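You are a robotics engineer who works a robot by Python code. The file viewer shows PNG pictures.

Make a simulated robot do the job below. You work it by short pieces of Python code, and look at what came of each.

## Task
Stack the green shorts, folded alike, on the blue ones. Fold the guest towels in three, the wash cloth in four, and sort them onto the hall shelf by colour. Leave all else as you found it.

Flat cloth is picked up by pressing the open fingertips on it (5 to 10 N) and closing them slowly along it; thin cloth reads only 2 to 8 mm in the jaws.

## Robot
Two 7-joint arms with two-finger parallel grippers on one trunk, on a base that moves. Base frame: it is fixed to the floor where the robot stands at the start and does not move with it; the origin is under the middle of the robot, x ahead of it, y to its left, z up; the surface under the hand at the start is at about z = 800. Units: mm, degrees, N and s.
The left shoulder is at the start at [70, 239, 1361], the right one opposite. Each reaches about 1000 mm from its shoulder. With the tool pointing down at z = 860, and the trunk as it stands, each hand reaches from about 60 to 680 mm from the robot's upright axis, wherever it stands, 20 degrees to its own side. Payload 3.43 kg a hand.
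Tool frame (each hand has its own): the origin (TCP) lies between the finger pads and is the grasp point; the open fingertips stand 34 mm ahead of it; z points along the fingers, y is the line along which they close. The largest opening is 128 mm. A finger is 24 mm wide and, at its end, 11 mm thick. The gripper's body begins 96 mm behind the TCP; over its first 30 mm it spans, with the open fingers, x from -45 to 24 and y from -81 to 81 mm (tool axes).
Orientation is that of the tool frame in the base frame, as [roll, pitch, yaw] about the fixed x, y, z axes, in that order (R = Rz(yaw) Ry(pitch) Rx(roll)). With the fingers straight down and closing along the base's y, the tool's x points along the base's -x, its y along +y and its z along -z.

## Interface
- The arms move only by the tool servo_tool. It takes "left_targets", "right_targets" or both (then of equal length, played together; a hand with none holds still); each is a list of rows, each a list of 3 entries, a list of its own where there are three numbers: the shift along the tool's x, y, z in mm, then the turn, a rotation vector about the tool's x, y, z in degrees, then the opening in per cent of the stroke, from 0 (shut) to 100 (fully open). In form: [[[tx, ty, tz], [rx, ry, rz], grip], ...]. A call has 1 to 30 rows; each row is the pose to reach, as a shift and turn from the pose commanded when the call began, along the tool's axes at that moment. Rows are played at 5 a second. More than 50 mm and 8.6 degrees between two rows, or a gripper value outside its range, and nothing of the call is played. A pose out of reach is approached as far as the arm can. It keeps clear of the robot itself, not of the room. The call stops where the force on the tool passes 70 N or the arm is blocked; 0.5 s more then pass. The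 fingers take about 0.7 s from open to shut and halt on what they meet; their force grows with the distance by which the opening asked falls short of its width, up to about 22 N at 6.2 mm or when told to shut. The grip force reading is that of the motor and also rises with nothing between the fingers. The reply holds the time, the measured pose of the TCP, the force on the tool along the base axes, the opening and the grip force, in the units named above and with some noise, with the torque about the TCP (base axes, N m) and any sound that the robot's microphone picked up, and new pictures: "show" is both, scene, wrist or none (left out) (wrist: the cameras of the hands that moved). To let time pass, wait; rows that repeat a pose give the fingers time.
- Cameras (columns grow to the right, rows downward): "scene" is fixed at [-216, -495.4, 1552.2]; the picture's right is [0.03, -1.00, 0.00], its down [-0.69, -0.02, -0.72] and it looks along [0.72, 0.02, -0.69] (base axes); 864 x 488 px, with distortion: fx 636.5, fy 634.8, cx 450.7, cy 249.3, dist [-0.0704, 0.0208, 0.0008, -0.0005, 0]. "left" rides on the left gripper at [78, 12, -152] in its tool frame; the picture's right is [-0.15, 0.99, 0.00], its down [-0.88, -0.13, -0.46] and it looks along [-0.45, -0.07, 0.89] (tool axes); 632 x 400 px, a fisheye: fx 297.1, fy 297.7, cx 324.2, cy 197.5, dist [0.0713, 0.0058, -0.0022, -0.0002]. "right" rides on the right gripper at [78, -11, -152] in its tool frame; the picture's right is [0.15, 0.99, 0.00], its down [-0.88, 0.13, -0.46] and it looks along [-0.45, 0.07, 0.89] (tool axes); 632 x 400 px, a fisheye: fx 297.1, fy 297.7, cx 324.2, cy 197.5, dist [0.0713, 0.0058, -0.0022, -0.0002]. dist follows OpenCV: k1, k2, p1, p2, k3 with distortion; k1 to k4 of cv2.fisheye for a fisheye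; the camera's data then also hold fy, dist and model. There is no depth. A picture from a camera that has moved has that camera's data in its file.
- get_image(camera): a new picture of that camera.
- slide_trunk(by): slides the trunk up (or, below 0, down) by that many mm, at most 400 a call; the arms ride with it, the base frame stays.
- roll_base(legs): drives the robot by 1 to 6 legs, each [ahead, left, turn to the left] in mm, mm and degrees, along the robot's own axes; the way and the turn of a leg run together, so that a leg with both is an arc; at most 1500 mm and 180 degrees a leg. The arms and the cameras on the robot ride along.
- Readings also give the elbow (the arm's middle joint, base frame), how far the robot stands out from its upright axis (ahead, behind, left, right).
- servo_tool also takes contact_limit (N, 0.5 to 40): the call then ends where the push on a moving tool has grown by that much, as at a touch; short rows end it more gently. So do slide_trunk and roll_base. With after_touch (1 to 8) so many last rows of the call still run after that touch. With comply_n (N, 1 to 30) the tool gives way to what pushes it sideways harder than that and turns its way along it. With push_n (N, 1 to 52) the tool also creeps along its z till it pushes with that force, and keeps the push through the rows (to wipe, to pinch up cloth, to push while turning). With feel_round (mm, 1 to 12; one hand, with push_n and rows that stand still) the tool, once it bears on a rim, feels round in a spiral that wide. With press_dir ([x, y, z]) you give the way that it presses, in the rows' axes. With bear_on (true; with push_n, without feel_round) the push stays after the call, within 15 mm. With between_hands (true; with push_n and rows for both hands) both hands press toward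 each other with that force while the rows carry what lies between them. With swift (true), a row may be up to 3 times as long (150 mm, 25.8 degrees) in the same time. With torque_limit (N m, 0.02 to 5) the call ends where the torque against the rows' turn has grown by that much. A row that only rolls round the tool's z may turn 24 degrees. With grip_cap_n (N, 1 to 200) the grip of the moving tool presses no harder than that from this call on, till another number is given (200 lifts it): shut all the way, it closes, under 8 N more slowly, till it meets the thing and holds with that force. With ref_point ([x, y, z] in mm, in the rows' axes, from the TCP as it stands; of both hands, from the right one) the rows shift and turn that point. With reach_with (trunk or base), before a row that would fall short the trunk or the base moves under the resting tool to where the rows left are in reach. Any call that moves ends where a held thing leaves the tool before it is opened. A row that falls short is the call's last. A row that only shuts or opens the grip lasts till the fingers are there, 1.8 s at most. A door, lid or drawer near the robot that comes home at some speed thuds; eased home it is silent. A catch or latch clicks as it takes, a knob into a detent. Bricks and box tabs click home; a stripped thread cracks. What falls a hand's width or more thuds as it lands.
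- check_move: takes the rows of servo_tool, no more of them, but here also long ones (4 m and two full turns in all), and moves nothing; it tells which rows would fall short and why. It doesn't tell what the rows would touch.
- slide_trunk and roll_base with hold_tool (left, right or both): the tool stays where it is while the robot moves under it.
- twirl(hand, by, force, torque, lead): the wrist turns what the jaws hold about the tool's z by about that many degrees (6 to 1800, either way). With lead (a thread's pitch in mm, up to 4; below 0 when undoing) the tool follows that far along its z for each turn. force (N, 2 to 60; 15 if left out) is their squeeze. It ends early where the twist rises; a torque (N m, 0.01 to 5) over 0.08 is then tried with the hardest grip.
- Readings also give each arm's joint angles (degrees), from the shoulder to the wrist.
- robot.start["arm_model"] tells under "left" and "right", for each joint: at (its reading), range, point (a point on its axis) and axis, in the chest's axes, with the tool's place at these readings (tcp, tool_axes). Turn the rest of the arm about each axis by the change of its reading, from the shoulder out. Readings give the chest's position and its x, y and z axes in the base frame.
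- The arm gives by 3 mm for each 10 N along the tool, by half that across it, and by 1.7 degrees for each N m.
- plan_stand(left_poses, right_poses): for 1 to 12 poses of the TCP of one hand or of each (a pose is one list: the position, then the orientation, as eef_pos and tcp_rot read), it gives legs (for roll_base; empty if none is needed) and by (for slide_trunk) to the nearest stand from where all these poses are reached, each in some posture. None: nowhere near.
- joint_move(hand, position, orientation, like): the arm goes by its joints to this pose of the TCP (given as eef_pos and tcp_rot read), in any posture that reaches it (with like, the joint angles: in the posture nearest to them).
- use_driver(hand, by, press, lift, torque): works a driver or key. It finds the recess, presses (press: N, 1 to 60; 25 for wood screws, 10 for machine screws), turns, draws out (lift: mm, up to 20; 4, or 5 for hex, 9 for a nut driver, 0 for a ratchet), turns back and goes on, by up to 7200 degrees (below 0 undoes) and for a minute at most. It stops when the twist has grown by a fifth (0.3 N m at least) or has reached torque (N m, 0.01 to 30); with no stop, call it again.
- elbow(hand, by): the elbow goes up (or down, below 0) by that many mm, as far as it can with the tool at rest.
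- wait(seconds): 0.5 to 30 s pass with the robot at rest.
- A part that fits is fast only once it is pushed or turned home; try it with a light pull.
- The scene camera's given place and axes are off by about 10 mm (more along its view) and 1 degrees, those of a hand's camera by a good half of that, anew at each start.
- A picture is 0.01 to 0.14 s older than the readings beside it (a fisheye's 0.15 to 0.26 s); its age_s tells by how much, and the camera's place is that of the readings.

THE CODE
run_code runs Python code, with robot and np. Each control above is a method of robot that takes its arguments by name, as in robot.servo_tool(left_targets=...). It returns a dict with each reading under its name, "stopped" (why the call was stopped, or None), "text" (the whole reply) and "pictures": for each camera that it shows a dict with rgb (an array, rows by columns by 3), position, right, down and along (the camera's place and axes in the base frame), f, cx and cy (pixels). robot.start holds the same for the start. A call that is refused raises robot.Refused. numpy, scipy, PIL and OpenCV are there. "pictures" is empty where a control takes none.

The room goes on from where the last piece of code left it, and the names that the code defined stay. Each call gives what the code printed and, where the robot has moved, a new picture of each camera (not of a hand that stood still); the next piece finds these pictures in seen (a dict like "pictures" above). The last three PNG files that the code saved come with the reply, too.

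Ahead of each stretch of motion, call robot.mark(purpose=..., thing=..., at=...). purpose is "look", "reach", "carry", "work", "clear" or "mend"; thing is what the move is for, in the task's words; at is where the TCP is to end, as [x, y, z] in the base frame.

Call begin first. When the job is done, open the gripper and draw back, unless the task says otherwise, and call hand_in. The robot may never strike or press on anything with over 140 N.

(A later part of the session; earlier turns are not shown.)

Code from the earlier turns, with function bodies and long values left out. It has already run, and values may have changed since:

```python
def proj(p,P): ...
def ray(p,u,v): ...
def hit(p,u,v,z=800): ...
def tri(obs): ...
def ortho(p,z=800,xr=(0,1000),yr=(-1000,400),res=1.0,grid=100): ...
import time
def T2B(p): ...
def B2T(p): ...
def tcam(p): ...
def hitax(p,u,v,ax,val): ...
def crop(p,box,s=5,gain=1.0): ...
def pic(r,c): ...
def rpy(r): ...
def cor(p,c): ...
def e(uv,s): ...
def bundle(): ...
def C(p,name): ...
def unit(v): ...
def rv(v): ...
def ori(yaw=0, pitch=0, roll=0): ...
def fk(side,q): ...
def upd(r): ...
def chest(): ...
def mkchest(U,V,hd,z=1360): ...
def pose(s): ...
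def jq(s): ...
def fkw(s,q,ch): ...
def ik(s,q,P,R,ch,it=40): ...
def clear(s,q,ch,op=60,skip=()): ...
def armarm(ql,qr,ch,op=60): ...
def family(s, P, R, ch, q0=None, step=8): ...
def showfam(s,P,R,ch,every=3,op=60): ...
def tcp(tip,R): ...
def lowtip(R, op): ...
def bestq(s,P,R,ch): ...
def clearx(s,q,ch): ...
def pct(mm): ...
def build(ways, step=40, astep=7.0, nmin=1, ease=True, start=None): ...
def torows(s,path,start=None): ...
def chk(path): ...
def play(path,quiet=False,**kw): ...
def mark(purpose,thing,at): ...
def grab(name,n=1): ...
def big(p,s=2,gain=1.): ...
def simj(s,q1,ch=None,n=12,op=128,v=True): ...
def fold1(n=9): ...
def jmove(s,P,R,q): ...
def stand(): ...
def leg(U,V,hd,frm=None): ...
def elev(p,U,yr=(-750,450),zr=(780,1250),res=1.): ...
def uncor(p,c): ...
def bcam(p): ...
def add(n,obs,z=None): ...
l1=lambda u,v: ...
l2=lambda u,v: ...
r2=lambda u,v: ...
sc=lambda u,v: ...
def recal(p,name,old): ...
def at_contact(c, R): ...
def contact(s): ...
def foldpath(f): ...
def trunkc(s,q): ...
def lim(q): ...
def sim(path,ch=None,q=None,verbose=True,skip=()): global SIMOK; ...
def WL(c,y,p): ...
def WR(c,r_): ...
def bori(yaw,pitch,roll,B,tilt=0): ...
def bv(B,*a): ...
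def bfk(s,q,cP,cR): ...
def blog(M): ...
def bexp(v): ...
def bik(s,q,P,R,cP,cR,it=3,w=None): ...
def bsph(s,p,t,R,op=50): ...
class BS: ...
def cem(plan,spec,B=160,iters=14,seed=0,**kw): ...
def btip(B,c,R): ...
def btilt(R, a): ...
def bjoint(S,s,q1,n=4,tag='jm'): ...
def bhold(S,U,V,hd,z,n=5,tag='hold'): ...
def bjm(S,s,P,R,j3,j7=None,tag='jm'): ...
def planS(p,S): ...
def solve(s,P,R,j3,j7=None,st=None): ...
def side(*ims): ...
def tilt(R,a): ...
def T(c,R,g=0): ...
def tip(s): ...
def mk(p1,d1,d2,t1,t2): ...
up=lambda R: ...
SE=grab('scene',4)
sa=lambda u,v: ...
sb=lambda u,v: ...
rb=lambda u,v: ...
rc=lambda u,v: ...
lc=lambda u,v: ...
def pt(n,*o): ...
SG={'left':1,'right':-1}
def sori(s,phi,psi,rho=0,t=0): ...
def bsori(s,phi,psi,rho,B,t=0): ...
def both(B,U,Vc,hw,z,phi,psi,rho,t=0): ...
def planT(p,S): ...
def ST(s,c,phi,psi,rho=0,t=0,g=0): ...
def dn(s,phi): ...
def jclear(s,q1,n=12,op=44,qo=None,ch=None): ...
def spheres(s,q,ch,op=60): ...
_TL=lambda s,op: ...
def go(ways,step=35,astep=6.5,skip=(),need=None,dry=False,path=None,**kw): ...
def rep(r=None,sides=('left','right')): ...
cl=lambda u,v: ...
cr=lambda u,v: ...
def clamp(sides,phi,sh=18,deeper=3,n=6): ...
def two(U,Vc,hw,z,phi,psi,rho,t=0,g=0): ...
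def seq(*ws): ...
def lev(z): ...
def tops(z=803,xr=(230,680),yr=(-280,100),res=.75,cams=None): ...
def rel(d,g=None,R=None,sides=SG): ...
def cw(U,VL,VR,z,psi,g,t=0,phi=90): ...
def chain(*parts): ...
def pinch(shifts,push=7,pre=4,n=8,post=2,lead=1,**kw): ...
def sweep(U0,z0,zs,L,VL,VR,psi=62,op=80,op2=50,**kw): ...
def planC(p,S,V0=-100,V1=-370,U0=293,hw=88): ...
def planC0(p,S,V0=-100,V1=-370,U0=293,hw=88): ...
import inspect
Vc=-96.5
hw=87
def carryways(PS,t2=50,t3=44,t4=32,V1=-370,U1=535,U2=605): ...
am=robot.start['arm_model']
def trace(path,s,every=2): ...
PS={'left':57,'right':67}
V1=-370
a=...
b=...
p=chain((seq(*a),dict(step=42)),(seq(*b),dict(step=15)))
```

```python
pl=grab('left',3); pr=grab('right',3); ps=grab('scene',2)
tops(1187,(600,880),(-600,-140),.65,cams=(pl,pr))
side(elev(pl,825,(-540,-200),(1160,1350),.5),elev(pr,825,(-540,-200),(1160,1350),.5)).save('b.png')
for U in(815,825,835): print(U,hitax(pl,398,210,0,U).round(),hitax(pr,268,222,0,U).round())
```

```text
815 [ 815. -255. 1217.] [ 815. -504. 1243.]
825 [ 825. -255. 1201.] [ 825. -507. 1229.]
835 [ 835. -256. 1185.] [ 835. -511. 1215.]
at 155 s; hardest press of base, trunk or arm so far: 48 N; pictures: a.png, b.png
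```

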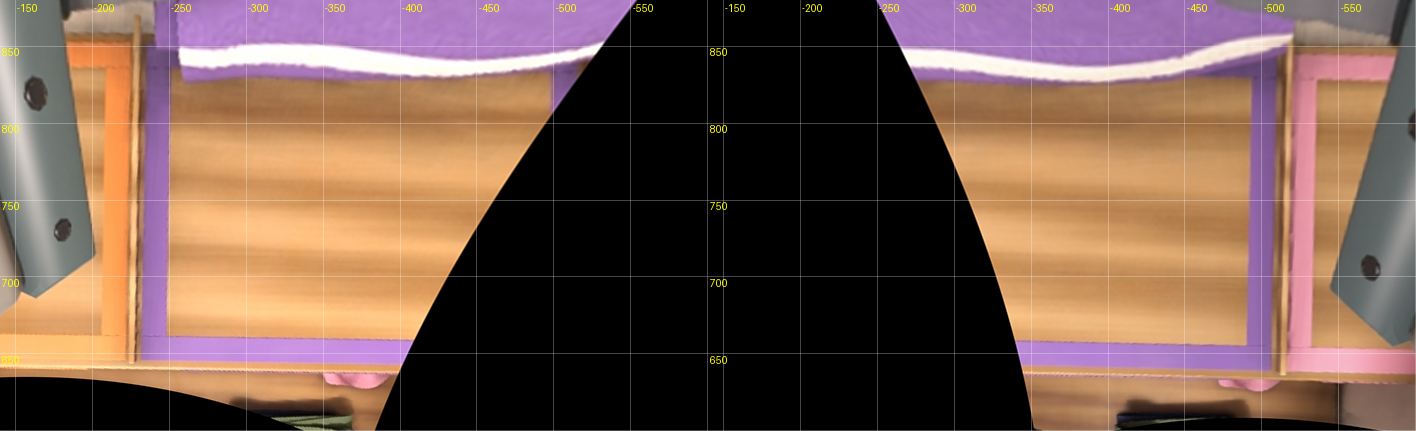

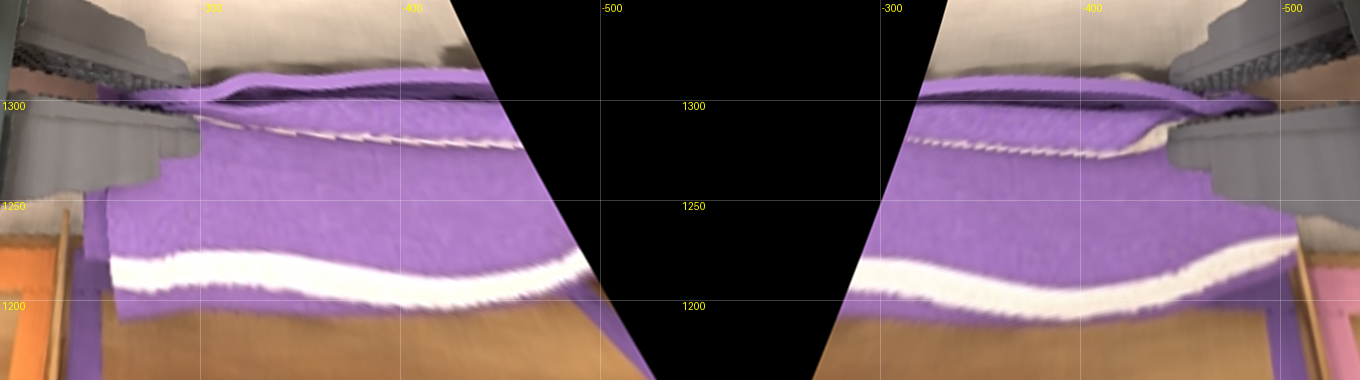

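```python
V1=-367
b=[two(792,V1,hw,lev(1287),90,PS,180,39),two(765,V1,hw,lev(1252),90,PS,180,34),two(735,V1,hw,lev(1222),90,PS,180,30),two(708,V1,hw,1208,90,PS,180,28)]
c=[two(696,V1,hw,1214,90,PS,180,28,g=pct(36)),two(672,V1,hw+4,1219,90,PS,180,30,g=pct(38)),two(640,V1,hw+25,1265,90,PS,180,42,g=pct(38))]
p=chain((seq(*b),dict(step=18)),(seq(c[0]),dict(step=4,ease=False)),(seq(*c[1:]),dict(step=18))); sim(p)
mark('carry','folded purple towel',b[3]['left'][0])
r=go(seq(*b),step=18,need=dict(clear=8)); rep(r)
```

```text
sim left 19 rows err 0 clear (11, 'shelf', 'finger', 11) trunk 107 lim 10 q [ 44.  -9. -25. 105.  22. -95. 120.] elb [ 322.   24. 1170.]
 sim right 19 rows err 0 clear (11, 'shelf', 'finger', 12) trunk 200 lim 8 q [  39.   28.    8.  107.   53. -104.   97.] elb [ 268. -575. 1181.]
 arms (153, 'cam', 'cam', 0)
 sim left 9 rows err 0 clear (13, 'shelf', 'finger', 8) trunk 152 lim 10 q [ 51. -13. -21.  78.  27. -90. 117.] elb [ 355.    1. 1219.]
 sim right 9 rows err 0 clear (14, 'shelf', 'finger', 8) trunk 258 lim 11 q [  49.   24.   -2.   85.   48. -104.   96.] elb [ 324. -544. 1221.]
 arms (153, 'cam', 'cam', 0)
left tcp [ 693.7 -263.2 1235.8] tip [ 707.  -281.7 1210.6] F [ 0.5 -0.8  0.2] op 8.3 gf 13.2 q [ 52. -13. -21.  78.  27. -90. 118.] elb [ 353.    2. 1219.] (16, 'shelf', 'finger')
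right tcp [ 695.6 -469.  1236.4] tip [ 710.2 -455.7 1208.7] F [1.1 0.3 2.3] op 10.7 gf 18.0 q [  49.   24.   -2.   85.   48. -104.   96.] elb [ 325. -544. 1222.] (16, 'shelf', 'finger')
left tcp [ 693.7 -263.2 1235.8] tip [ 707.  -281.7 1210.6] F [ 0.5 -0.8  0.2] op 8.3 gf 13.2 q [ 52. -13. -21.  78.  27. -90. 118.] elb [ 353.    2. 1219.] (16, 'shelf', 'finger')
right tcp [ 695.6 -469.  1236.4] tip [ 710.2 -455.7 1208.7] F [1.1 0.3 2.3] op 10.7 gf 18.0 q [  49.   24.   -2.   85.   48. -104.   96.] elb [ 325. -544. 1222.] (16, 'shelf', 'finger')
at 158 s; hardest press of base, trunk or arm so far: 48 N; pictures: scene, right, left
```

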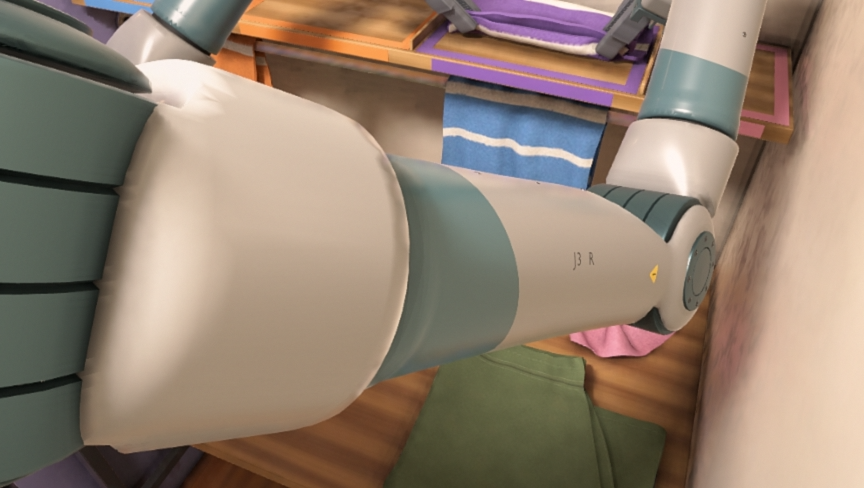

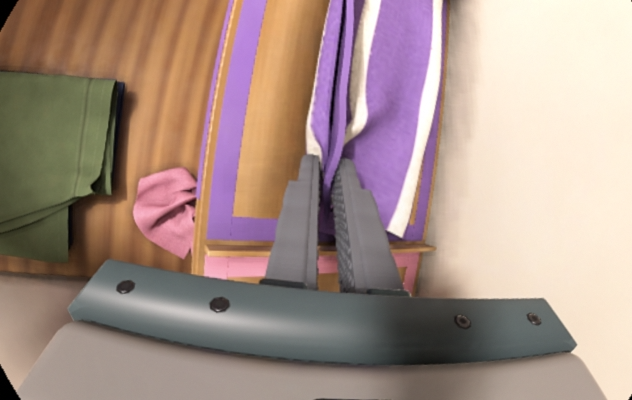

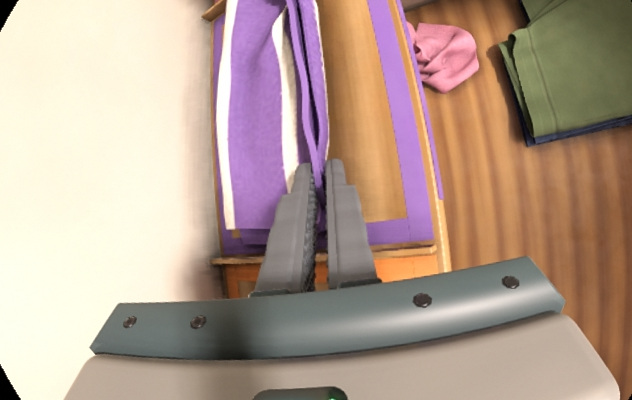

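```python
c=[two(696,V1,hw,{'left':1213,'right':1215},90,PS,180,28,g=pct(36)),two(674,V1,hw+4,1220,90,PS,180,31,g=pct(38)),two(640,V1,hw+18,1262,90,PS,180,45,g=pct(38))]
p=chain((seq(c[0]),dict(step=4,ease=False)),(seq(*c[1:]),dict(step=16)))
mark('clear','folded purple towel',c[2]['left'][0])
r=go(None,path=p,need=dict(clear=8))
pl=grab('left',2); pr=grab('right',2); ps=grab('scene',2)
tops(1200,(600,880),(-600,-140),.65,cams=(pl,pr))
```

```text
sim left 11 rows err 0 clear (10, 'shelf', 'finger', 3) trunk 107 lim 10 q [ 42.  -9. -27. 105.  20. -92. 119.] elb [ 315.   26. 1163.]
 sim right 11 rows err 0 clear (12, 'shelf', 'finger', 3) trunk 197 lim 9 q [  37.   27.    9.  109.   52. -101.   96.] elb [ 259. -568. 1169.]
 arms (154, 'cam', 'cam', 0)
left tcp [ 620.3 -242.2 1283.1] tip [ 640.4 -260.8 1262.9] F [-0.2 -0.2 -0.4] op 37.4 gf 0.2 q [ 42.  -9. -26. 106.  20. -92. 119.] elb [ 310.   25. 1162.] (58, 'shelf', 'finger')
right tcp [ 617.6 -482.5 1285.2] tip [ 639.7 -469.3 1263. ] F [0.3 0.2 0. ] op 37.2 gf 0.1 q [ 36.  34.   2. 110.  57. -95. 102.] elb [ 239. -607. 1186.] (-5, 'rwall', 'elbow')
at 161 s; hardest press of base, trunk or arm so far: 48 N; pictures: scene, right, left, a.png
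```

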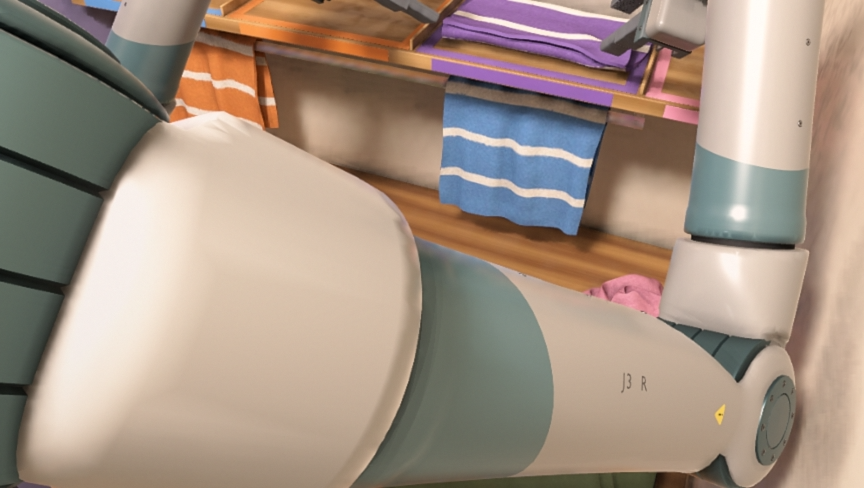

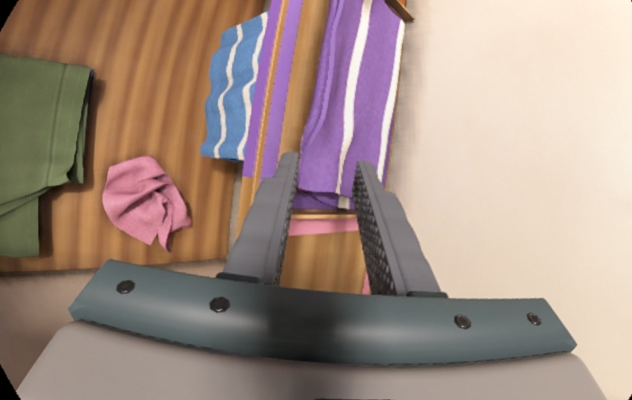

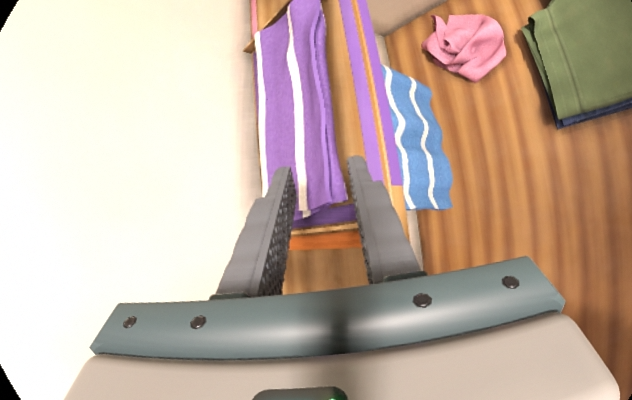

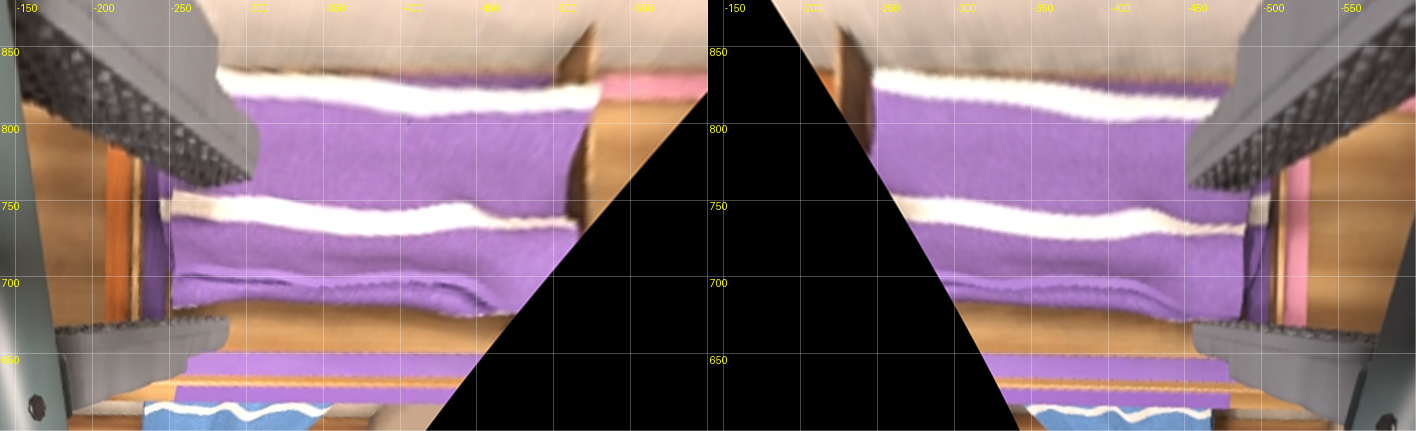

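```python
print(r['text'][-900:])
pl=grab('left',6); pr=grab('right',6)
side(crop(pl,(410,0,520,95),7,1.0),crop(pr,(92,145,202,260),6,1.0)).save('a.png')
crop(SE,(555,262,705,368),9,1.05).save('b.png')
```

```text
e: [-0.01, 0.01, -0.01]
left_opening: 37.4
left_grasp_force: 0.2
left_joint angles: [42.2, -9.3, -26.3, 106.0, 19.9, -92.4, 118.8]
left_elbow: [301.0, -78.4, 1162.5]
right_eef_pos: [423.4, -659.5, 1285.2]
right_tcp_rot: [132.8, -15.9, 87.4]
right_force: [0.4, 0.1, 0.0]
right_wrist_torque: [0.0, 0.02, 0.0]
right_opening: 37.2
right_grasp_force: 0.1
right_joint angles: [36.3, 33.8, 1.9, 110.2, 57.0, -94.7, 102.1]
right_elbow: [24.4, -652.0, 1186.2]
left joints allow a turn about the tool's z of: [360.0, -20.0]
right joints allow a turn about the tool's z of: [90.0, -290.0]
trunk travel left (down, up): [-934.0, 6.0]
robot x, y, heading: [-104.0, -101.1, -19.5]
stands out: [730.0, 299.0, 306.0, 558.0]
chest position: [-98.4, -105.7, 1454.2]
chest axes: [[0.9419, -0.336, -0.004], [0.336, 0.9419, 0.0017], [0.0032, -0.0029, 1.0]]
hardest press of base, trunk or arm so far: 48 N
stops so far: 2
at 161 s; hardest press of base, trunk or arm so far: 48 N; pictures: a.png, b.png
```

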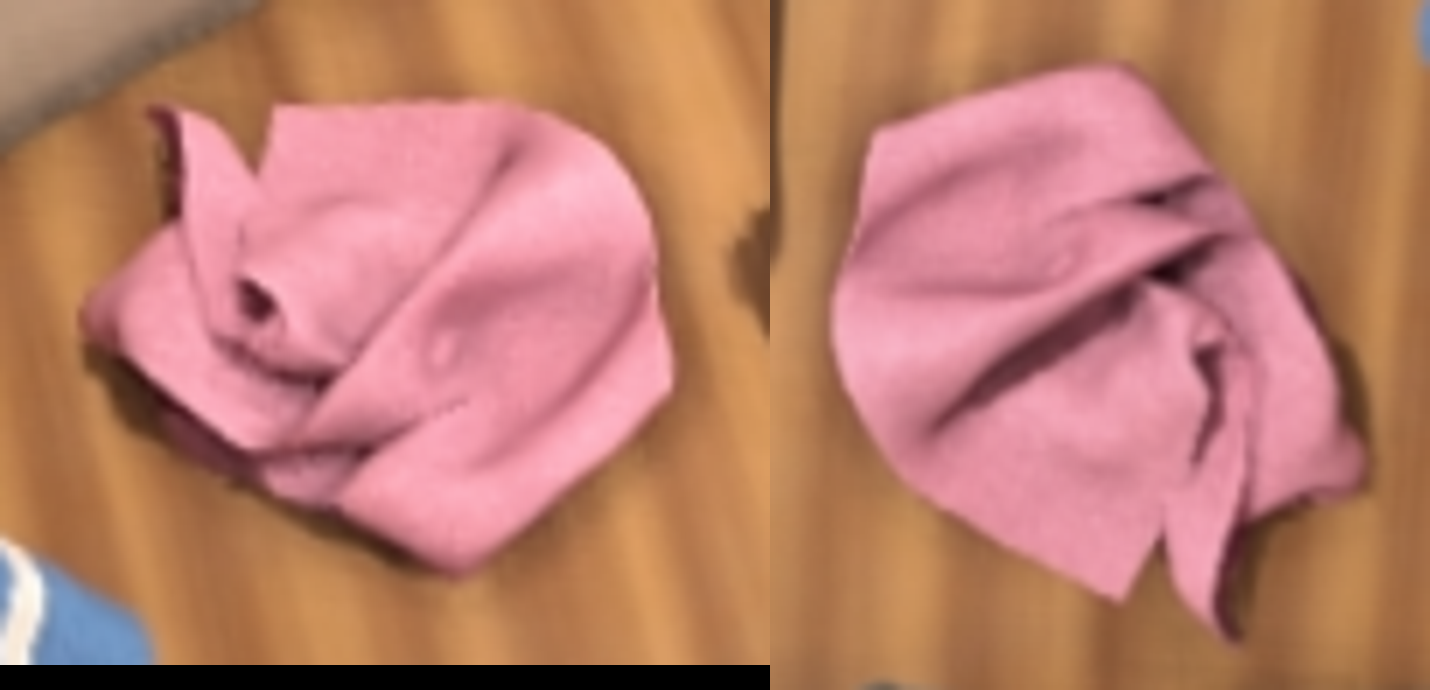

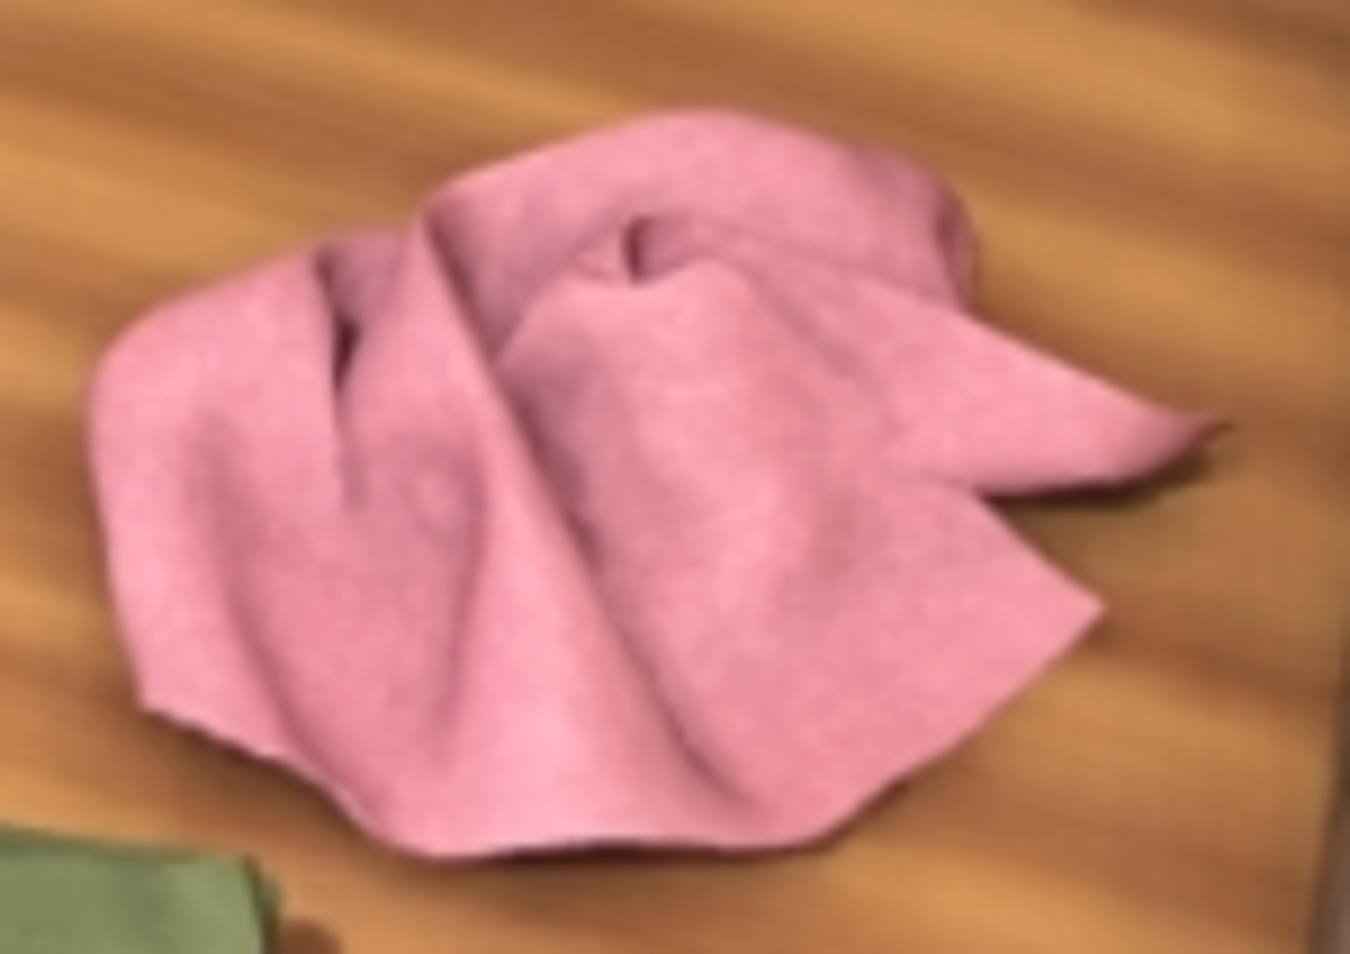

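```python
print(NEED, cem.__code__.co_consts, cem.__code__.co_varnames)
def D(a,b): return {'left':a,'right':b}
def bpair(B,L,Rr,phi,psi,rho,t=0):
    f=lambda a,s:a[s] if isinstance(a,dict) else a
    return {s:btip(B,c,bsori(s,f(phi,s),f(psi,s),f(rho,s),B,f(t,s))) for s,c in(('left',L),('right',Rr))}
def planB(p,S):
    B=S.B; Vc=p['Vc']; fg=D(p['fl'],p['fr']); sg=D(p['sl'],p['sr'])
    S.go(3,'out',**bpair(B,(p['Ua'],-200,p['za']),(p['Ua'],p['Va'],p['za']),D(p['fal'],p['far']),D(p['sal'],p['sar']),D(p['ra'],p['ra']),p['ta']))
    S.go(4,'mid',**bpair(B,(p['Ub'],-200,p['zb']),(p['Ub'],p['Vb'],p['zb']),D(p['fbl'],p['fbr']),D(p['sbl'],p['sbr']),70,0))
    S.go(4,'pre',**bpair(B,(677,-224,888),(670,-468,895),fg,sg,0))
    S.skip=('rail',)
    S.go(2,'grasp',**bpair(B,(735,-258,888),(730,-440,895),fg,sg,0))
    S.go(2,'o1',**both(B,650,-335,90,955,fg,sg,12))
    S.skip=()
    S.go(3,'o2',**both(B,520,p['V2'],90,1080,D(p['f2l'],p['f2r']),D(p['s2'],p['s2']),45))
    S.go(3,'off',**both(B,p['U3'],p['V3'],90,p['z3'],D(p['f3l'],p['f3r']),p['s3'],90))
    S.go(4,'hang',**both(B,590,Vc,90,1245,64,20,170))
    S.go(5,'lay',**both(B,340,Vc,90,950,p['f4'],p['s4'],p['r4']))
    S.go(4,'fold1',**both(B,450,Vc,90,823,92,44,200))
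    S.go(4,'pinch',**both(B,575,Vc,98,808,90,62,180))
    S.go(2,None,**both(B,460,Vc,98,900,90,62,180,20))
    S.go(2,'fold2',**both(B,320,Vc,98,832,90,62,180,40))
    S.go(2,'pinch3',**both(B,262,Vc,88,814,90,62,180,8))
    S.cost+=abs(52-p['fl'])*.01+(52-p['fr'])*.02+abs(p['sl']-25)*.02+abs(p['sr']-25)*.02+(p['V3']<-200)*(-200-p['V3'])*.005
specB=dict(Vc=(-130,-60),fl=(35,55),fr=(20,52),sl=(20,35),sr=(20,35),Ua=(480,600),za=(1170,1280),Va=(-440,-330),fal=(50,90),far=(30,90),sal=(25,60),sar=(25,70),ra=(120,170),ta=(0,45),
  Ub=(480,600),zb=(960,1120),Vb=(-470,-380),fbl=(30,70),fbr=(15,60),sbl=(10,45),sbr=(10,45),V2=(-300,-200),f2l=(35,65),f2r=(30,60),s2=(5,25),U3=(340,440),V3=(-220,-100),z3=(1150,1260),f3l=(45,70),f3r=(45,70),s3=(0,20),f4=(65,90),s4=(20,44),r4=(150,190))
import time;t_=time.time(); bp=cem(planB,specB,B=160,iters=14); print(time.time()-t_); print(bp)
```

```text
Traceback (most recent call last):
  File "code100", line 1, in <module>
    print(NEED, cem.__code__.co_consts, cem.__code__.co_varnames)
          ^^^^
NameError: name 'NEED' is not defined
at 161 s; hardest press of base, trunk or arm so far: 48 N; pictures: none, as the robot has not moved
```

```python
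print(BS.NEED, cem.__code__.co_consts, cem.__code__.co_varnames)
def D(a,b): return {'left':a,'right':b}
def bpair(B,L,Rr,phi,psi,rho,t=0):
    f=lambda a,s:a[s] if isinstance(a,dict) else a
    return {s:btip(B,c,bsori(s,f(phi,s),f(psi,s),f(rho,s),B,f(t,s))) for s,c in(('left',L),('right',Rr))}
def planB(p,S):
    B=S.B; Vc=p['Vc']; fg=D(p['fl'],p['fr']); sg=D(p['sl'],p['sr'])
    S.go(3,'out',**bpair(B,(p['Ua'],-200,p['za']),(p['Ua'],p['Va'],p['za']),D(p['fal'],p['far']),D(p['sal'],p['sar']),D(p['ra'],p['ra']),p['ta']))
    S.go(4,'mid',**bpair(B,(p['Ub'],-200,p['zb']),(p['Ub'],p['Vb'],p['zb']),D(p['fbl'],p['fbr']),D(p['sbl'],p['sbr']),70,0))
    S.go(4,'pre',**bpair(B,(677,-224,888),(670,-468,895),fg,sg,0))
    S.skip=('rail',)
    S.go(2,'grasp',**bpair(B,(735,-258,888),(730,-440,895),fg,sg,0))
    S.go(2,'o1',**both(B,650,-335,90,955,fg,sg,12))
    S.skip=()
    S.go(3,'o2',**both(B,520,p['V2'],90,1080,D(p['f2l'],p['f2r']),D(p['s2'],p['s2']),45))
    S.go(3,'off',**both(B,p['U3'],p['V3'],90,p['z3'],D(p['f3l'],p['f3r']),p['s3'],90))
    S.go(4,'hang',**both(B,590,Vc,90,1245,64,20,170))
    S.go(5,'lay',**both(B,340,Vc,90,950,p['f4'],p['s4'],p['r4']))
    S.go(4,'fold1',**both(B,450,Vc,90,823,92,44,200))
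    S.go(4,'pinch',**both(B,575,Vc,98,808,90,62,180))
    S.go(2,None,**both(B,460,Vc,98,900,90,62,180,20))
    S.go(2,'fold2',**both(B,320,Vc,98,832,90,62,180,40))
    S.go(2,'pinch3',**both(B,262,Vc,88,814,90,62,180,8))
    S.cost+=abs(52-p['fl'])*.01+(52-p['fr'])*.02+abs(p['sl']-25)*.02+abs(p['sr']-25)*.02+(p['V3']<-200)*(-200-p['V3'])*.005
specB=dict(Vc=(-130,-60),fl=(35,55),fr=(20,52),sl=(20,35),sr=(20,35),Ua=(480,600),za=(1170,1280),Va=(-440,-330),fal=(50,90),far=(30,90),sal=(25,60),sar=(25,70),ra=(120,170),ta=(0,45),
  Ub=(480,600),zb=(960,1120),Vb=(-470,-380),fbl=(30,70),fbr=(15,60),sbl=(10,45),sbr=(10,45),V2=(-300,-200),f2l=(35,65),f2r=(30,60),s2=(5,25),U3=(340,440),V3=(-220,-100),z3=(1150,1260),f3l=(45,70),f3r=(45,70),s3=(0,20),f4=(65,90),s4=(20,44),r4=(150,190))
import time;t_=time.time(); bp=cem(planB,specB,B=160,iters=14); print(time.time()-t_); print(bp)
```

```text
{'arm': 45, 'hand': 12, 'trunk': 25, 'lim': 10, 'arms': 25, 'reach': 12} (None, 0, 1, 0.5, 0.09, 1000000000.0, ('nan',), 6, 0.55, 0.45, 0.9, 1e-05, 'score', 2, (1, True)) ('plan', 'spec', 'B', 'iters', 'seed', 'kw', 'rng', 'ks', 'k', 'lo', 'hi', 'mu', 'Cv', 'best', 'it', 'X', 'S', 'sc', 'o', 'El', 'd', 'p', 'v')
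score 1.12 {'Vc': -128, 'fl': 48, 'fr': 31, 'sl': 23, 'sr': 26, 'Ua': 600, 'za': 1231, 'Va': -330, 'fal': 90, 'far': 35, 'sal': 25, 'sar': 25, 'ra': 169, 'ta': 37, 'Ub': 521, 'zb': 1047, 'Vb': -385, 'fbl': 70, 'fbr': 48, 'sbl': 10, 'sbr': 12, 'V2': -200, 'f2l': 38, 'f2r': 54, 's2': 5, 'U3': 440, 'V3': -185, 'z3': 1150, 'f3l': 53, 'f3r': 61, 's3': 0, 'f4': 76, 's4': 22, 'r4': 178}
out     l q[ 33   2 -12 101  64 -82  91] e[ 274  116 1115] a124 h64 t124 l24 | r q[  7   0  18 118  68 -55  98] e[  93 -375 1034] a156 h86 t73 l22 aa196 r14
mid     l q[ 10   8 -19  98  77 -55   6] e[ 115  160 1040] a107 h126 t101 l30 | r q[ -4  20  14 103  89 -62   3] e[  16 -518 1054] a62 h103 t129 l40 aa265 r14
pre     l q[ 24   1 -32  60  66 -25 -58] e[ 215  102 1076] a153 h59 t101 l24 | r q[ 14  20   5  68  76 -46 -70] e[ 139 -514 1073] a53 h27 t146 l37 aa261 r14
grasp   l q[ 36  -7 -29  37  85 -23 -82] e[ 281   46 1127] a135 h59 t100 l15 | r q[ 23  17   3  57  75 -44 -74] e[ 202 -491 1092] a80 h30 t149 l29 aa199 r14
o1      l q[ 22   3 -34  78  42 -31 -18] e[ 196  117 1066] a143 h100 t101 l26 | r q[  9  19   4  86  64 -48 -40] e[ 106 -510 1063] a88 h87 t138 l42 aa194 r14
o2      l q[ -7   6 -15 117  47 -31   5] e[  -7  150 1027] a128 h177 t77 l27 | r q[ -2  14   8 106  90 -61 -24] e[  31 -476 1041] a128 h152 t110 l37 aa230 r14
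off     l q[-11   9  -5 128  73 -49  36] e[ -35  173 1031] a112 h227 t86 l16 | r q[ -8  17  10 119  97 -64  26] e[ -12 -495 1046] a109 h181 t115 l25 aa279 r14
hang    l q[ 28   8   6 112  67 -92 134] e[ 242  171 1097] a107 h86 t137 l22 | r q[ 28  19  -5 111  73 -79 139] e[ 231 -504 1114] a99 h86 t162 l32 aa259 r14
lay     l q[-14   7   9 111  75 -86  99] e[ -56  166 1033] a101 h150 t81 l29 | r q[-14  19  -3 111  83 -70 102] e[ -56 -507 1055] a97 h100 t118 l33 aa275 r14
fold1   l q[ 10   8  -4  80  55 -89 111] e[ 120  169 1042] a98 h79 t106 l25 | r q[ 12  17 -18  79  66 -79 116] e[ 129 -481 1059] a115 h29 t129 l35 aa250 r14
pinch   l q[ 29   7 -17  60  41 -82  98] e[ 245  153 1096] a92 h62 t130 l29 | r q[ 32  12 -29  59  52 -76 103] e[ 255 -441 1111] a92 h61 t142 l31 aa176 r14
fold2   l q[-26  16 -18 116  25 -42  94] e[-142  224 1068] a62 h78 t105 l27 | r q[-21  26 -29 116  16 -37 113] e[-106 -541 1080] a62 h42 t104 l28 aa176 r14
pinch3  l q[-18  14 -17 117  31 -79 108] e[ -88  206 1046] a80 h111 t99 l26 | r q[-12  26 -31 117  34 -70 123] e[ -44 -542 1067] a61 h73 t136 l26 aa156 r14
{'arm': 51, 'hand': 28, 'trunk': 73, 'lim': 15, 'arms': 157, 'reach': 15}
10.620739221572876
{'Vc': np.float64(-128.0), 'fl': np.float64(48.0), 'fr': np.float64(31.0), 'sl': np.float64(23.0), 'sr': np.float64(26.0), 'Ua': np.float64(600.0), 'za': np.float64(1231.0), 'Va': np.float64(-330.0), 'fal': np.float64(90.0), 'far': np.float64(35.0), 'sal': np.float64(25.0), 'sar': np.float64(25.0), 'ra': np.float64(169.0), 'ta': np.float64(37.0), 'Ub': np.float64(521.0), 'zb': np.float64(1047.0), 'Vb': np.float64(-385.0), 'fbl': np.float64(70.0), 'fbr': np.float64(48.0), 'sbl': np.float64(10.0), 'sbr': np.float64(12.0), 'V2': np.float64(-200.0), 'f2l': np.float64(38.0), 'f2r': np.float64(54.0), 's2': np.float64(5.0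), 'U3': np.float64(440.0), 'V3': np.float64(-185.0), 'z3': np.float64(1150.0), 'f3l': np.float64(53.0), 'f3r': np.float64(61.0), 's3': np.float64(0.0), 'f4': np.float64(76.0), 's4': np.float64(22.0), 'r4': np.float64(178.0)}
at 161 s; hardest press of base, trunk or arm so far: 48 N; pictures: none, as the robot has not moved
```

```python
def pair(L,Rr,phi,psi,rho,t=0,g=0):
    f=lambda a,s:a[s] if isinstance(a,dict) else a
    return {s:ST(s,c,f(phi,s),f(psi,s),f(rho,s),f(t,s),f(g,s)) for s,c in(('left',L),('right',Rr))}
g46=pct(46); FG=D(48,33); SGp=D(24,26)
w1=pair((585,-225,1235),(590,-395,1240),D(84,62),D(42,42),168,40,g46)
w2=pair((520,-200,1070),(520,-405,1070),D(64,46),D(18,18),85,8,g46)
w3=pair((672,-222,888),(665,-470,896),FG,SGp,0,0,g46)
p=build(seq(w1,w2,w3),step=45,astep=8); sim(p); trace(p,'right',3)
```

```text
sim left 21 rows err 0 clear (28, 'casing', 'elbow', 12) trunk 107 lim 15 q [ 37.  13. -67.  62.  53.  -6. -12.] elb [ 276.  174. 1123.]
 sim right 21 rows err 0 clear (3, 'rwall', 'elbow', 0) trunk 125 lim 22 q [ 15.  19.   6.  67.  77. -49. -73.] elb [ 140. -516. 1074.]
 arms (155, 'finger', 'finger', 3)
0 [ 633. -455. 1262.] [ 34.  32.   4. 111.  58. -93. 102.] 22
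3 [ 593. -396. 1242.] [ 19.  21.  15. 117.  68. -80. 101.] 27
6 [ 553. -397. 1178.] [  7.  20.  18. 117.  74. -71.  70.] 27
9 [ 522. -403. 1090.] [ -3.  18.  18. 110.  82. -64.  29.] 34
12 [ 527. -413. 1024.] [ -3.  19.  16. 102.  82. -62.  -2.] 42
15 [ 560. -431.  965.] [  1.  20.  12.  92.  79. -59. -29.] 43
18 [ 623. -456.  916.] [  9.  20.   8.  78.  76. -53. -56.] 43
at 161 s; hardest press of base, trunk or arm so far: 48 N; pictures: none, as the robot has not moved
```

```python
for fl,sl,f1,s1,f2,s2 in((48,24,88,30,70,10),(52,24,88,28,72,10),(55,24,88,30,74,12)):
    w1=pair((595,-215,1235),(590,-390,1240),D(f1,60),D(s1,40),168,38,g46)
    w2=pair((520,-200,1055),(520,-405,1060),D(f2,46),D(s2,16),75,4,g46)
    w3=pair((672,-220,888),(665,-470,896),D(fl,33),D(sl,26),0,0,g46)
    p=build(seq(w1,w2,w3),step=45,astep=8); print(fl); sim(p)
trace(p,'left',2)
```

```text
48
 sim left 22 rows err 0 clear (52, 'shelf', 'finger', 2) trunk 109 lim 15 q [ 25.   4. -36.  62.  64. -23. -51.] elb [ 217.  117. 1078.]
 sim right 22 rows err 0 clear (3, 'rwall', 'elbow', 0) trunk 127 lim 22 q [ 15.  19.   7.  67.  76. -49. -73.] elb [ 140. -515. 1074.]
 arms (163, 'finger', 'finger', 3)
52
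 sim left 22 rows err 0 clear (52, 'shelf', 'finger', 1) trunk 107 lim 15 q [ 26.   2. -31.  59.  71. -29. -63.] elb [ 221.  109. 1080.]
 sim right 22 rows err 0 clear (3, 'rwall', 'elbow', 0) trunk 127 lim 22 q [ 15.  19.   7.  67.  76. -49. -73.] elb [ 140. -515. 1074.]
 arms (163, 'finger', 'finger', 3)
55
 sim left 22 rows err 0 clear (52, 'shelf', 'finger', 2) trunk 109 lim 15 q [ 27.   2. -30.  57.  75. -33. -69.] elb [ 229.  109. 1085.]
 sim right 22 rows err 0 clear (3, 'rwall', 'elbow', 0) trunk 127 lim 22 q [ 15.  19.   7.  67.  76. -49. -73.] elb [ 140. -515. 1074.]
 arms (163, 'finger', 'finger', 3)
0 [ 635. -253. 1261.] [ 41.  -8. -25. 106.  24. -91. 116.] 15
2 [ 613. -226. 1249.] [ 36.  -3. -18. 108.  42. -85. 106.] 20
4 [ 591. -213. 1230.] [ 32.   1. -15. 107.  56. -80.  92.] 24
6 [ 569. -207. 1193.] [ 25.   4. -16. 108.  60. -73.  75.] 27
8 [ 545. -203. 1143.] [ 19.   7. -18. 107.  65. -66.  53.] 30
10 [ 526. -200. 1091.] [ 14.  10. -20. 103.  73. -59.  29.] 33
12 [ 520. -200. 1046.] [ 13.  10. -21.  97.  79. -56.   5.] 33
14 [ 533. -201. 1004.] [ 13.  11. -24.  93.  75. -53.  -9.] 34
16 [ 561. -204.  965.] [ 16.  10. -26.  86.  71. -48. -24.] 33
18 [ 603. -210.  929.] [ 20.   7. -29.  76.  70. -42. -40.] 30
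20 [ 657. -218.  896.] [ 25.   4. -30.  62.  73. -34. -62.] 27
at 161 s; hardest press of base, trunk or arm so far: 48 N; pictures: none, as the robot has not moved
```

```python
FG=D(52,33); SGp=D(24,26)
w1=pair((595,-215,1235),(590,-390,1240),D(88,60),D(28,40),168,38,g46)
w2=pair((520,-200,1055),(520,-405,1060),D(72,46),D(10,16),75,4,g46)
w3=pair((672,-220,888),(665,-470,896),FG,SGp,0,0,g46)
mark('reach','blue guest towel',w3['left'][0])
r=go(seq(w1,w2,w3),step=45,astep=8,need=dict(clear=2))
pl=grab('left',3); pr=grab('right',3); ps=grab('scene',2)
side(big(pl),big(pr)).save('a.png')
```

```text
sim left 22 rows err 0 clear (52, 'shelf', 'finger', 1) trunk 107 lim 15 q [ 26.   2. -31.  59.  71. -29. -63.] elb [ 221.  109. 1080.]
 sim right 22 rows err 0 clear (3, 'rwall', 'elbow', 0) trunk 127 lim 22 q [ 15.  19.   7.  67.  76. -49. -73.] elb [ 140. -515. 1074.]
 arms (163, 'finger', 'finger', 3)
left tcp [ 654.9 -193.7  900.7] tip [ 673.9 -218.3  886.8] F [-0.7 -0.5  0.5] op 45.5 gf 0.1 q [ 26.   3. -32.  60.  71. -30. -63.] elb [ 220.  113. 1081.] (59, 'rail', 'body')
right tcp [ 640.8 -488.7  912. ] tip [ 666.4 -472.   897.1] F [-0.4 -1.2  0.8] op 45.3 gf 0.0 q [ 14.  20.   6.  68.  77. -49. -72.] elb [ 137. -516. 1075.] (25, 'rwall', 'wrist')
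at 167 s; hardest press of base, trunk or arm so far: 48 N; pictures: scene, right, left
```

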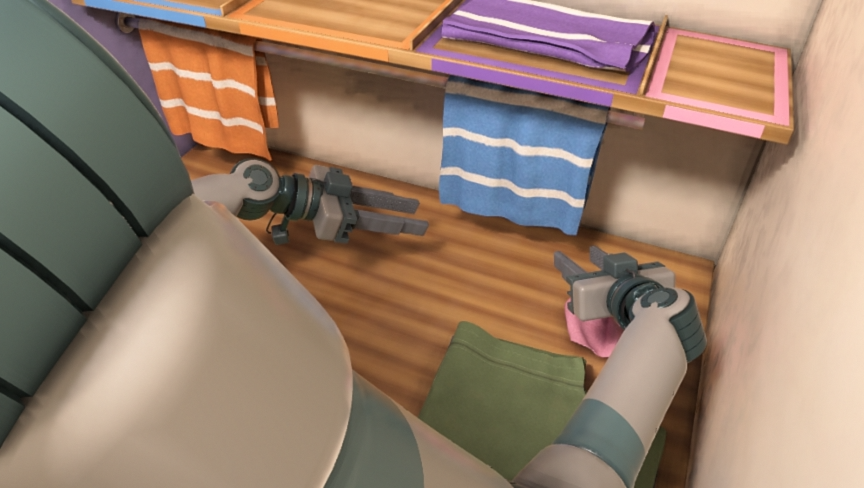

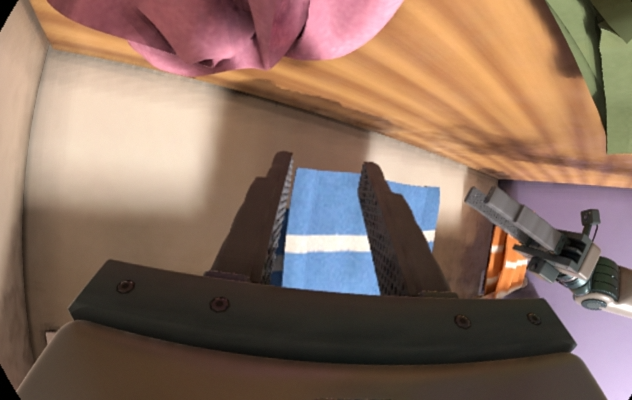

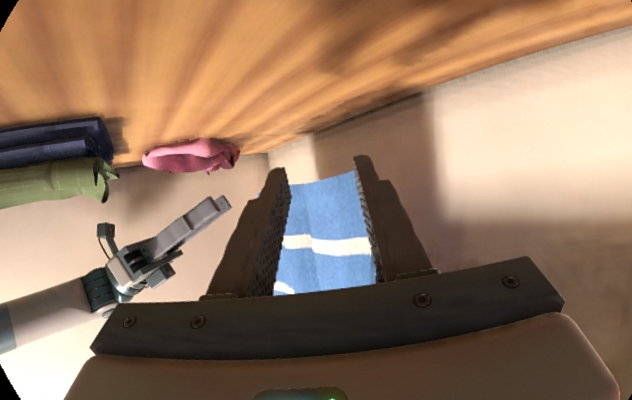

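```python
side(crop(pr,(270,140,460,300),4,1.2),crop(pl,(260,140,400,300),4,1.2)).save('a.png')
crop(ps,(425,170,600,250),7).save('b.png')
BL=pt('BL',(ps,439.5,201.5),(pr,439,187)); BR=pt('BR',(ps,576.5,234),(pr,297,168))
print(proj(pl,BL),proj(pl,BR))
```

```text
BL [ 728. -230.  883.] 0.1
BR [ 721. -462.  890.] 0.5
[367.64864864 164.47124945] [257.21815308 191.59005599]
at 167 s; hardest press of base, trunk or arm so far: 48 N; pictures: a.png, b.png
```

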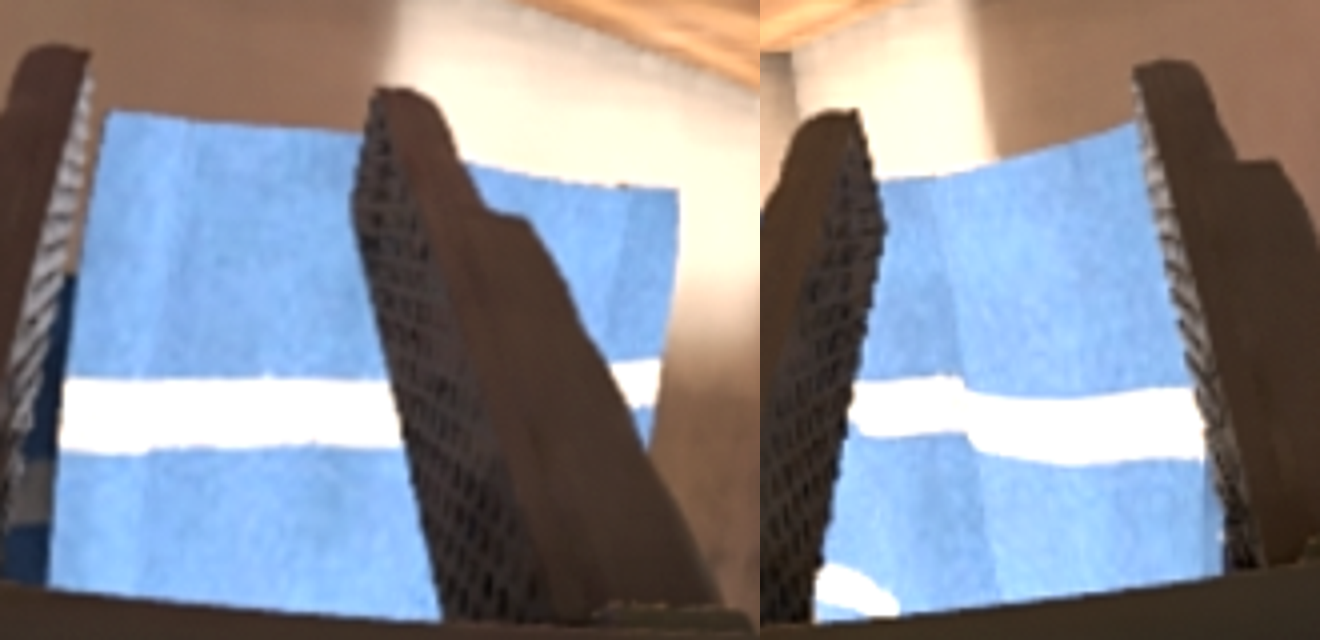

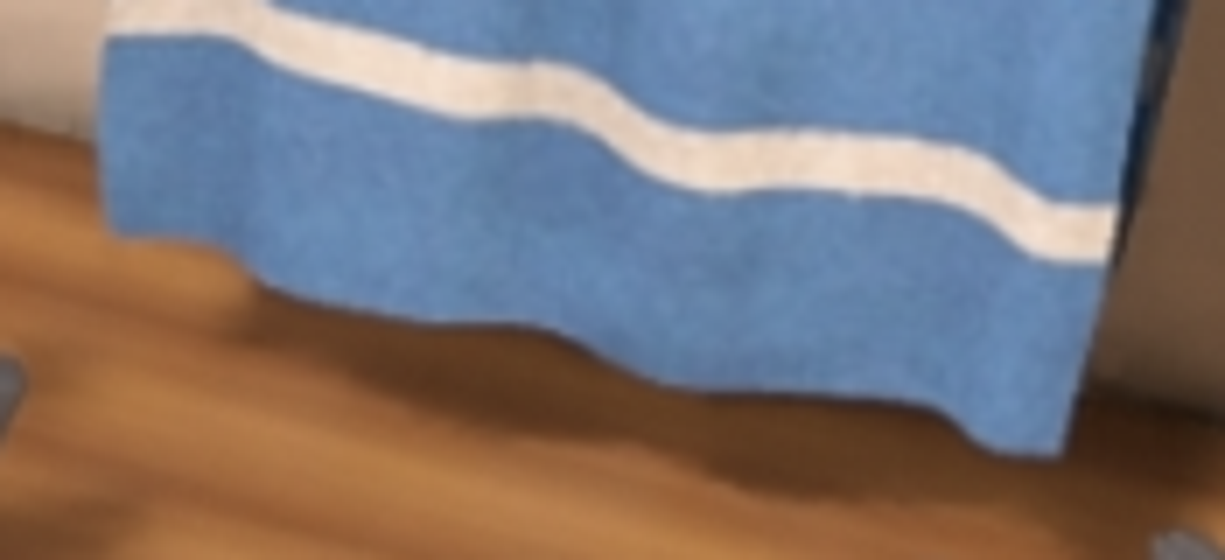

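```python
wa=pair(BL+[-12,3,4],BR+[-12,-2,5],FG,SGp,0,0,g46)
wb=pair(BL+[15,-20,4],BR+[21,17,5],FG,SGp,0,0,g46)
mark('reach','blue guest towel',wb['left'][0])
r=go(seq(wa,wb),step=18,skip=('rail',))
r=clamp(SG,FG,sh=17,deeper=2)
```

```text
sim left 6 rows err 0 clear (62, 'table', 'cam', 0) trunk 108 lim 15 q [ 41.  -8. -23.  27.  90. -30. -93.] elb [ 306.   38. 1153.]
 sim right 6 rows err 0 clear (22, 'rwall', 'wrist', 0) trunk 151 lim 40 q [ 28.  17.   4.  50.  77. -47. -80.] elb [ 225. -492. 1107.]
 arms (151, 'finger', 'finger', 5)
left tcp [ 721.5 -227.5  900.3] tip [ 740.8 -251.8  886.5] F [0.5 0.2 0.1] op 45.5 gf 0.2 q [ 38.  -7. -25.  33.  86. -29. -88.] elb [ 295.   43. 1143.] (-8, 'rail', 'body')
right tcp [ 714.1 -461.1  909.4] tip [ 739.8 -444.5  894.5] F [-0.5 -0.2  1.2] op 45.3 gf 0.1 q [ 26.  16.   4.  52.  77. -46. -78.] elb [ 218. -492. 1101.] (37, 'stack', 'cam')
left tcp [ 710.9 -239.1  902.8] tip [ 730.2 -263.4  889. ] F [-0.2 -0.5 -0.2] op 3.1 gf 21.2 q [ 36.  -6. -27.  38.  83. -28. -82.] elb [ 281.   42. 1132.] (4, 'rail', 'body')
right tcp [ 707.3 -446.   910.3] tip [ 732.9 -429.4  895.3] F [-0.3 -1.   0.2] op 3.0 gf 16.3 q [ 24.  16.   3.  56.  74. -46. -74.] elb [ 204. -488. 1092.] (35, 'stack', 'cam')
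at 172 s; hardest press of base, trunk or arm so far: 48 N; pictures: scene, right, left
```

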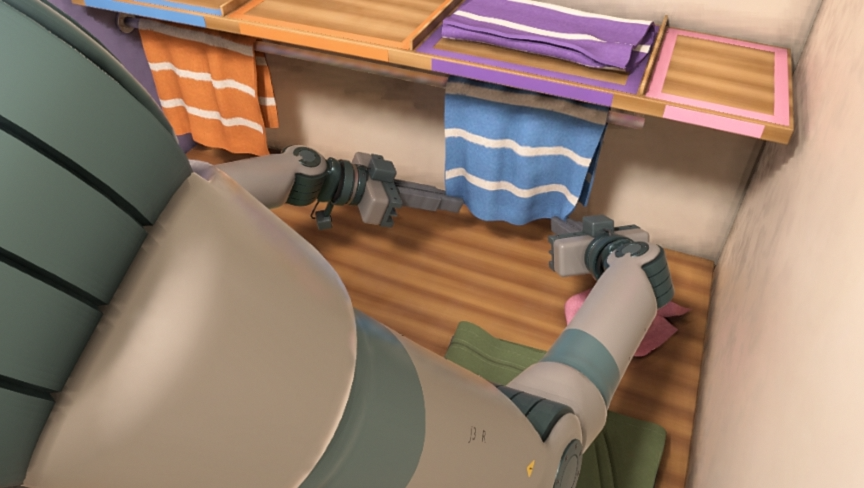

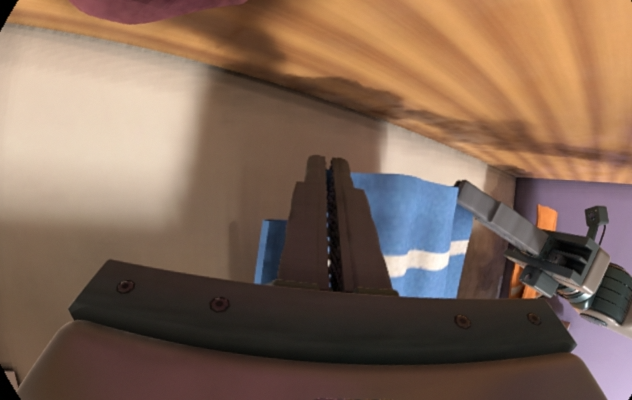

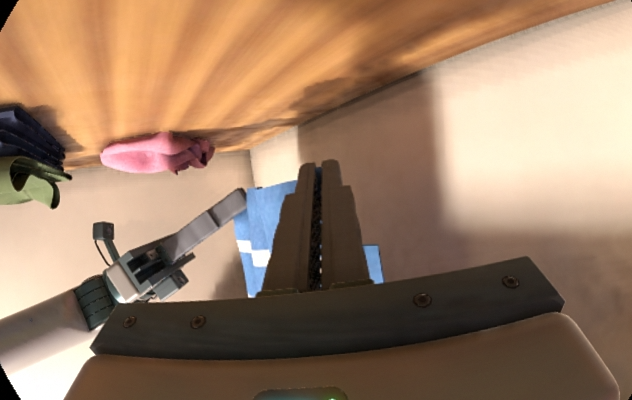

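```python
hw=89; Vc=-100
ws=[two(655,-338,87,950,D(52,36),22,12),two(545,-280,hw,1070,D(54,46),12,42),two(440,-185,hw,1215,D(60,58),6,85),two(450,-125,hw,1265,D(62,62),10,120),two(605,Vc,hw,1240,64,20,172)]
p=build(seq(*ws),step=40,astep=7.5)
mark('carry','blue guest towel',ws[-1]['left'][0])
r=go(None,path=p,skip=('rail',))
pl=grab('left',2); pr=grab('right',2); ps=grab('scene',2)
```

```text
sim left 26 rows err 0 clear (51, 'shelf', 'finger', 25) trunk 89 lim 7 q [ 29.  11.   6. 108.  70. -90. 134.] elb [ 244.  198. 1105.]
 sim right 26 rows err 0 clear (36, 'stack', 'cam', 0) trunk 123 lim 8 q [ 30.   7.   0. 109.  65. -87. 136.] elb [ 246. -424. 1102.]
 arms (122, 'finger', 'finger', 0)
Traceback (most recent call last):
  File "code107", line 5, in <module>
    r=go(None,path=p,skip=('rail',))
  File "code67", line 11, in go
    if bad: raise RuntimeError('NOT PLAYED '+str(bad))
            ^^^^^^^^^^^^^^^^^^^^^^^^^^^^^^^^^^^^^^^^^^
RuntimeError: NOT PLAYED ['lim']
at 172 s; hardest press of base, trunk or arm so far: 48 N; pictures: none, as the robot has not moved
```

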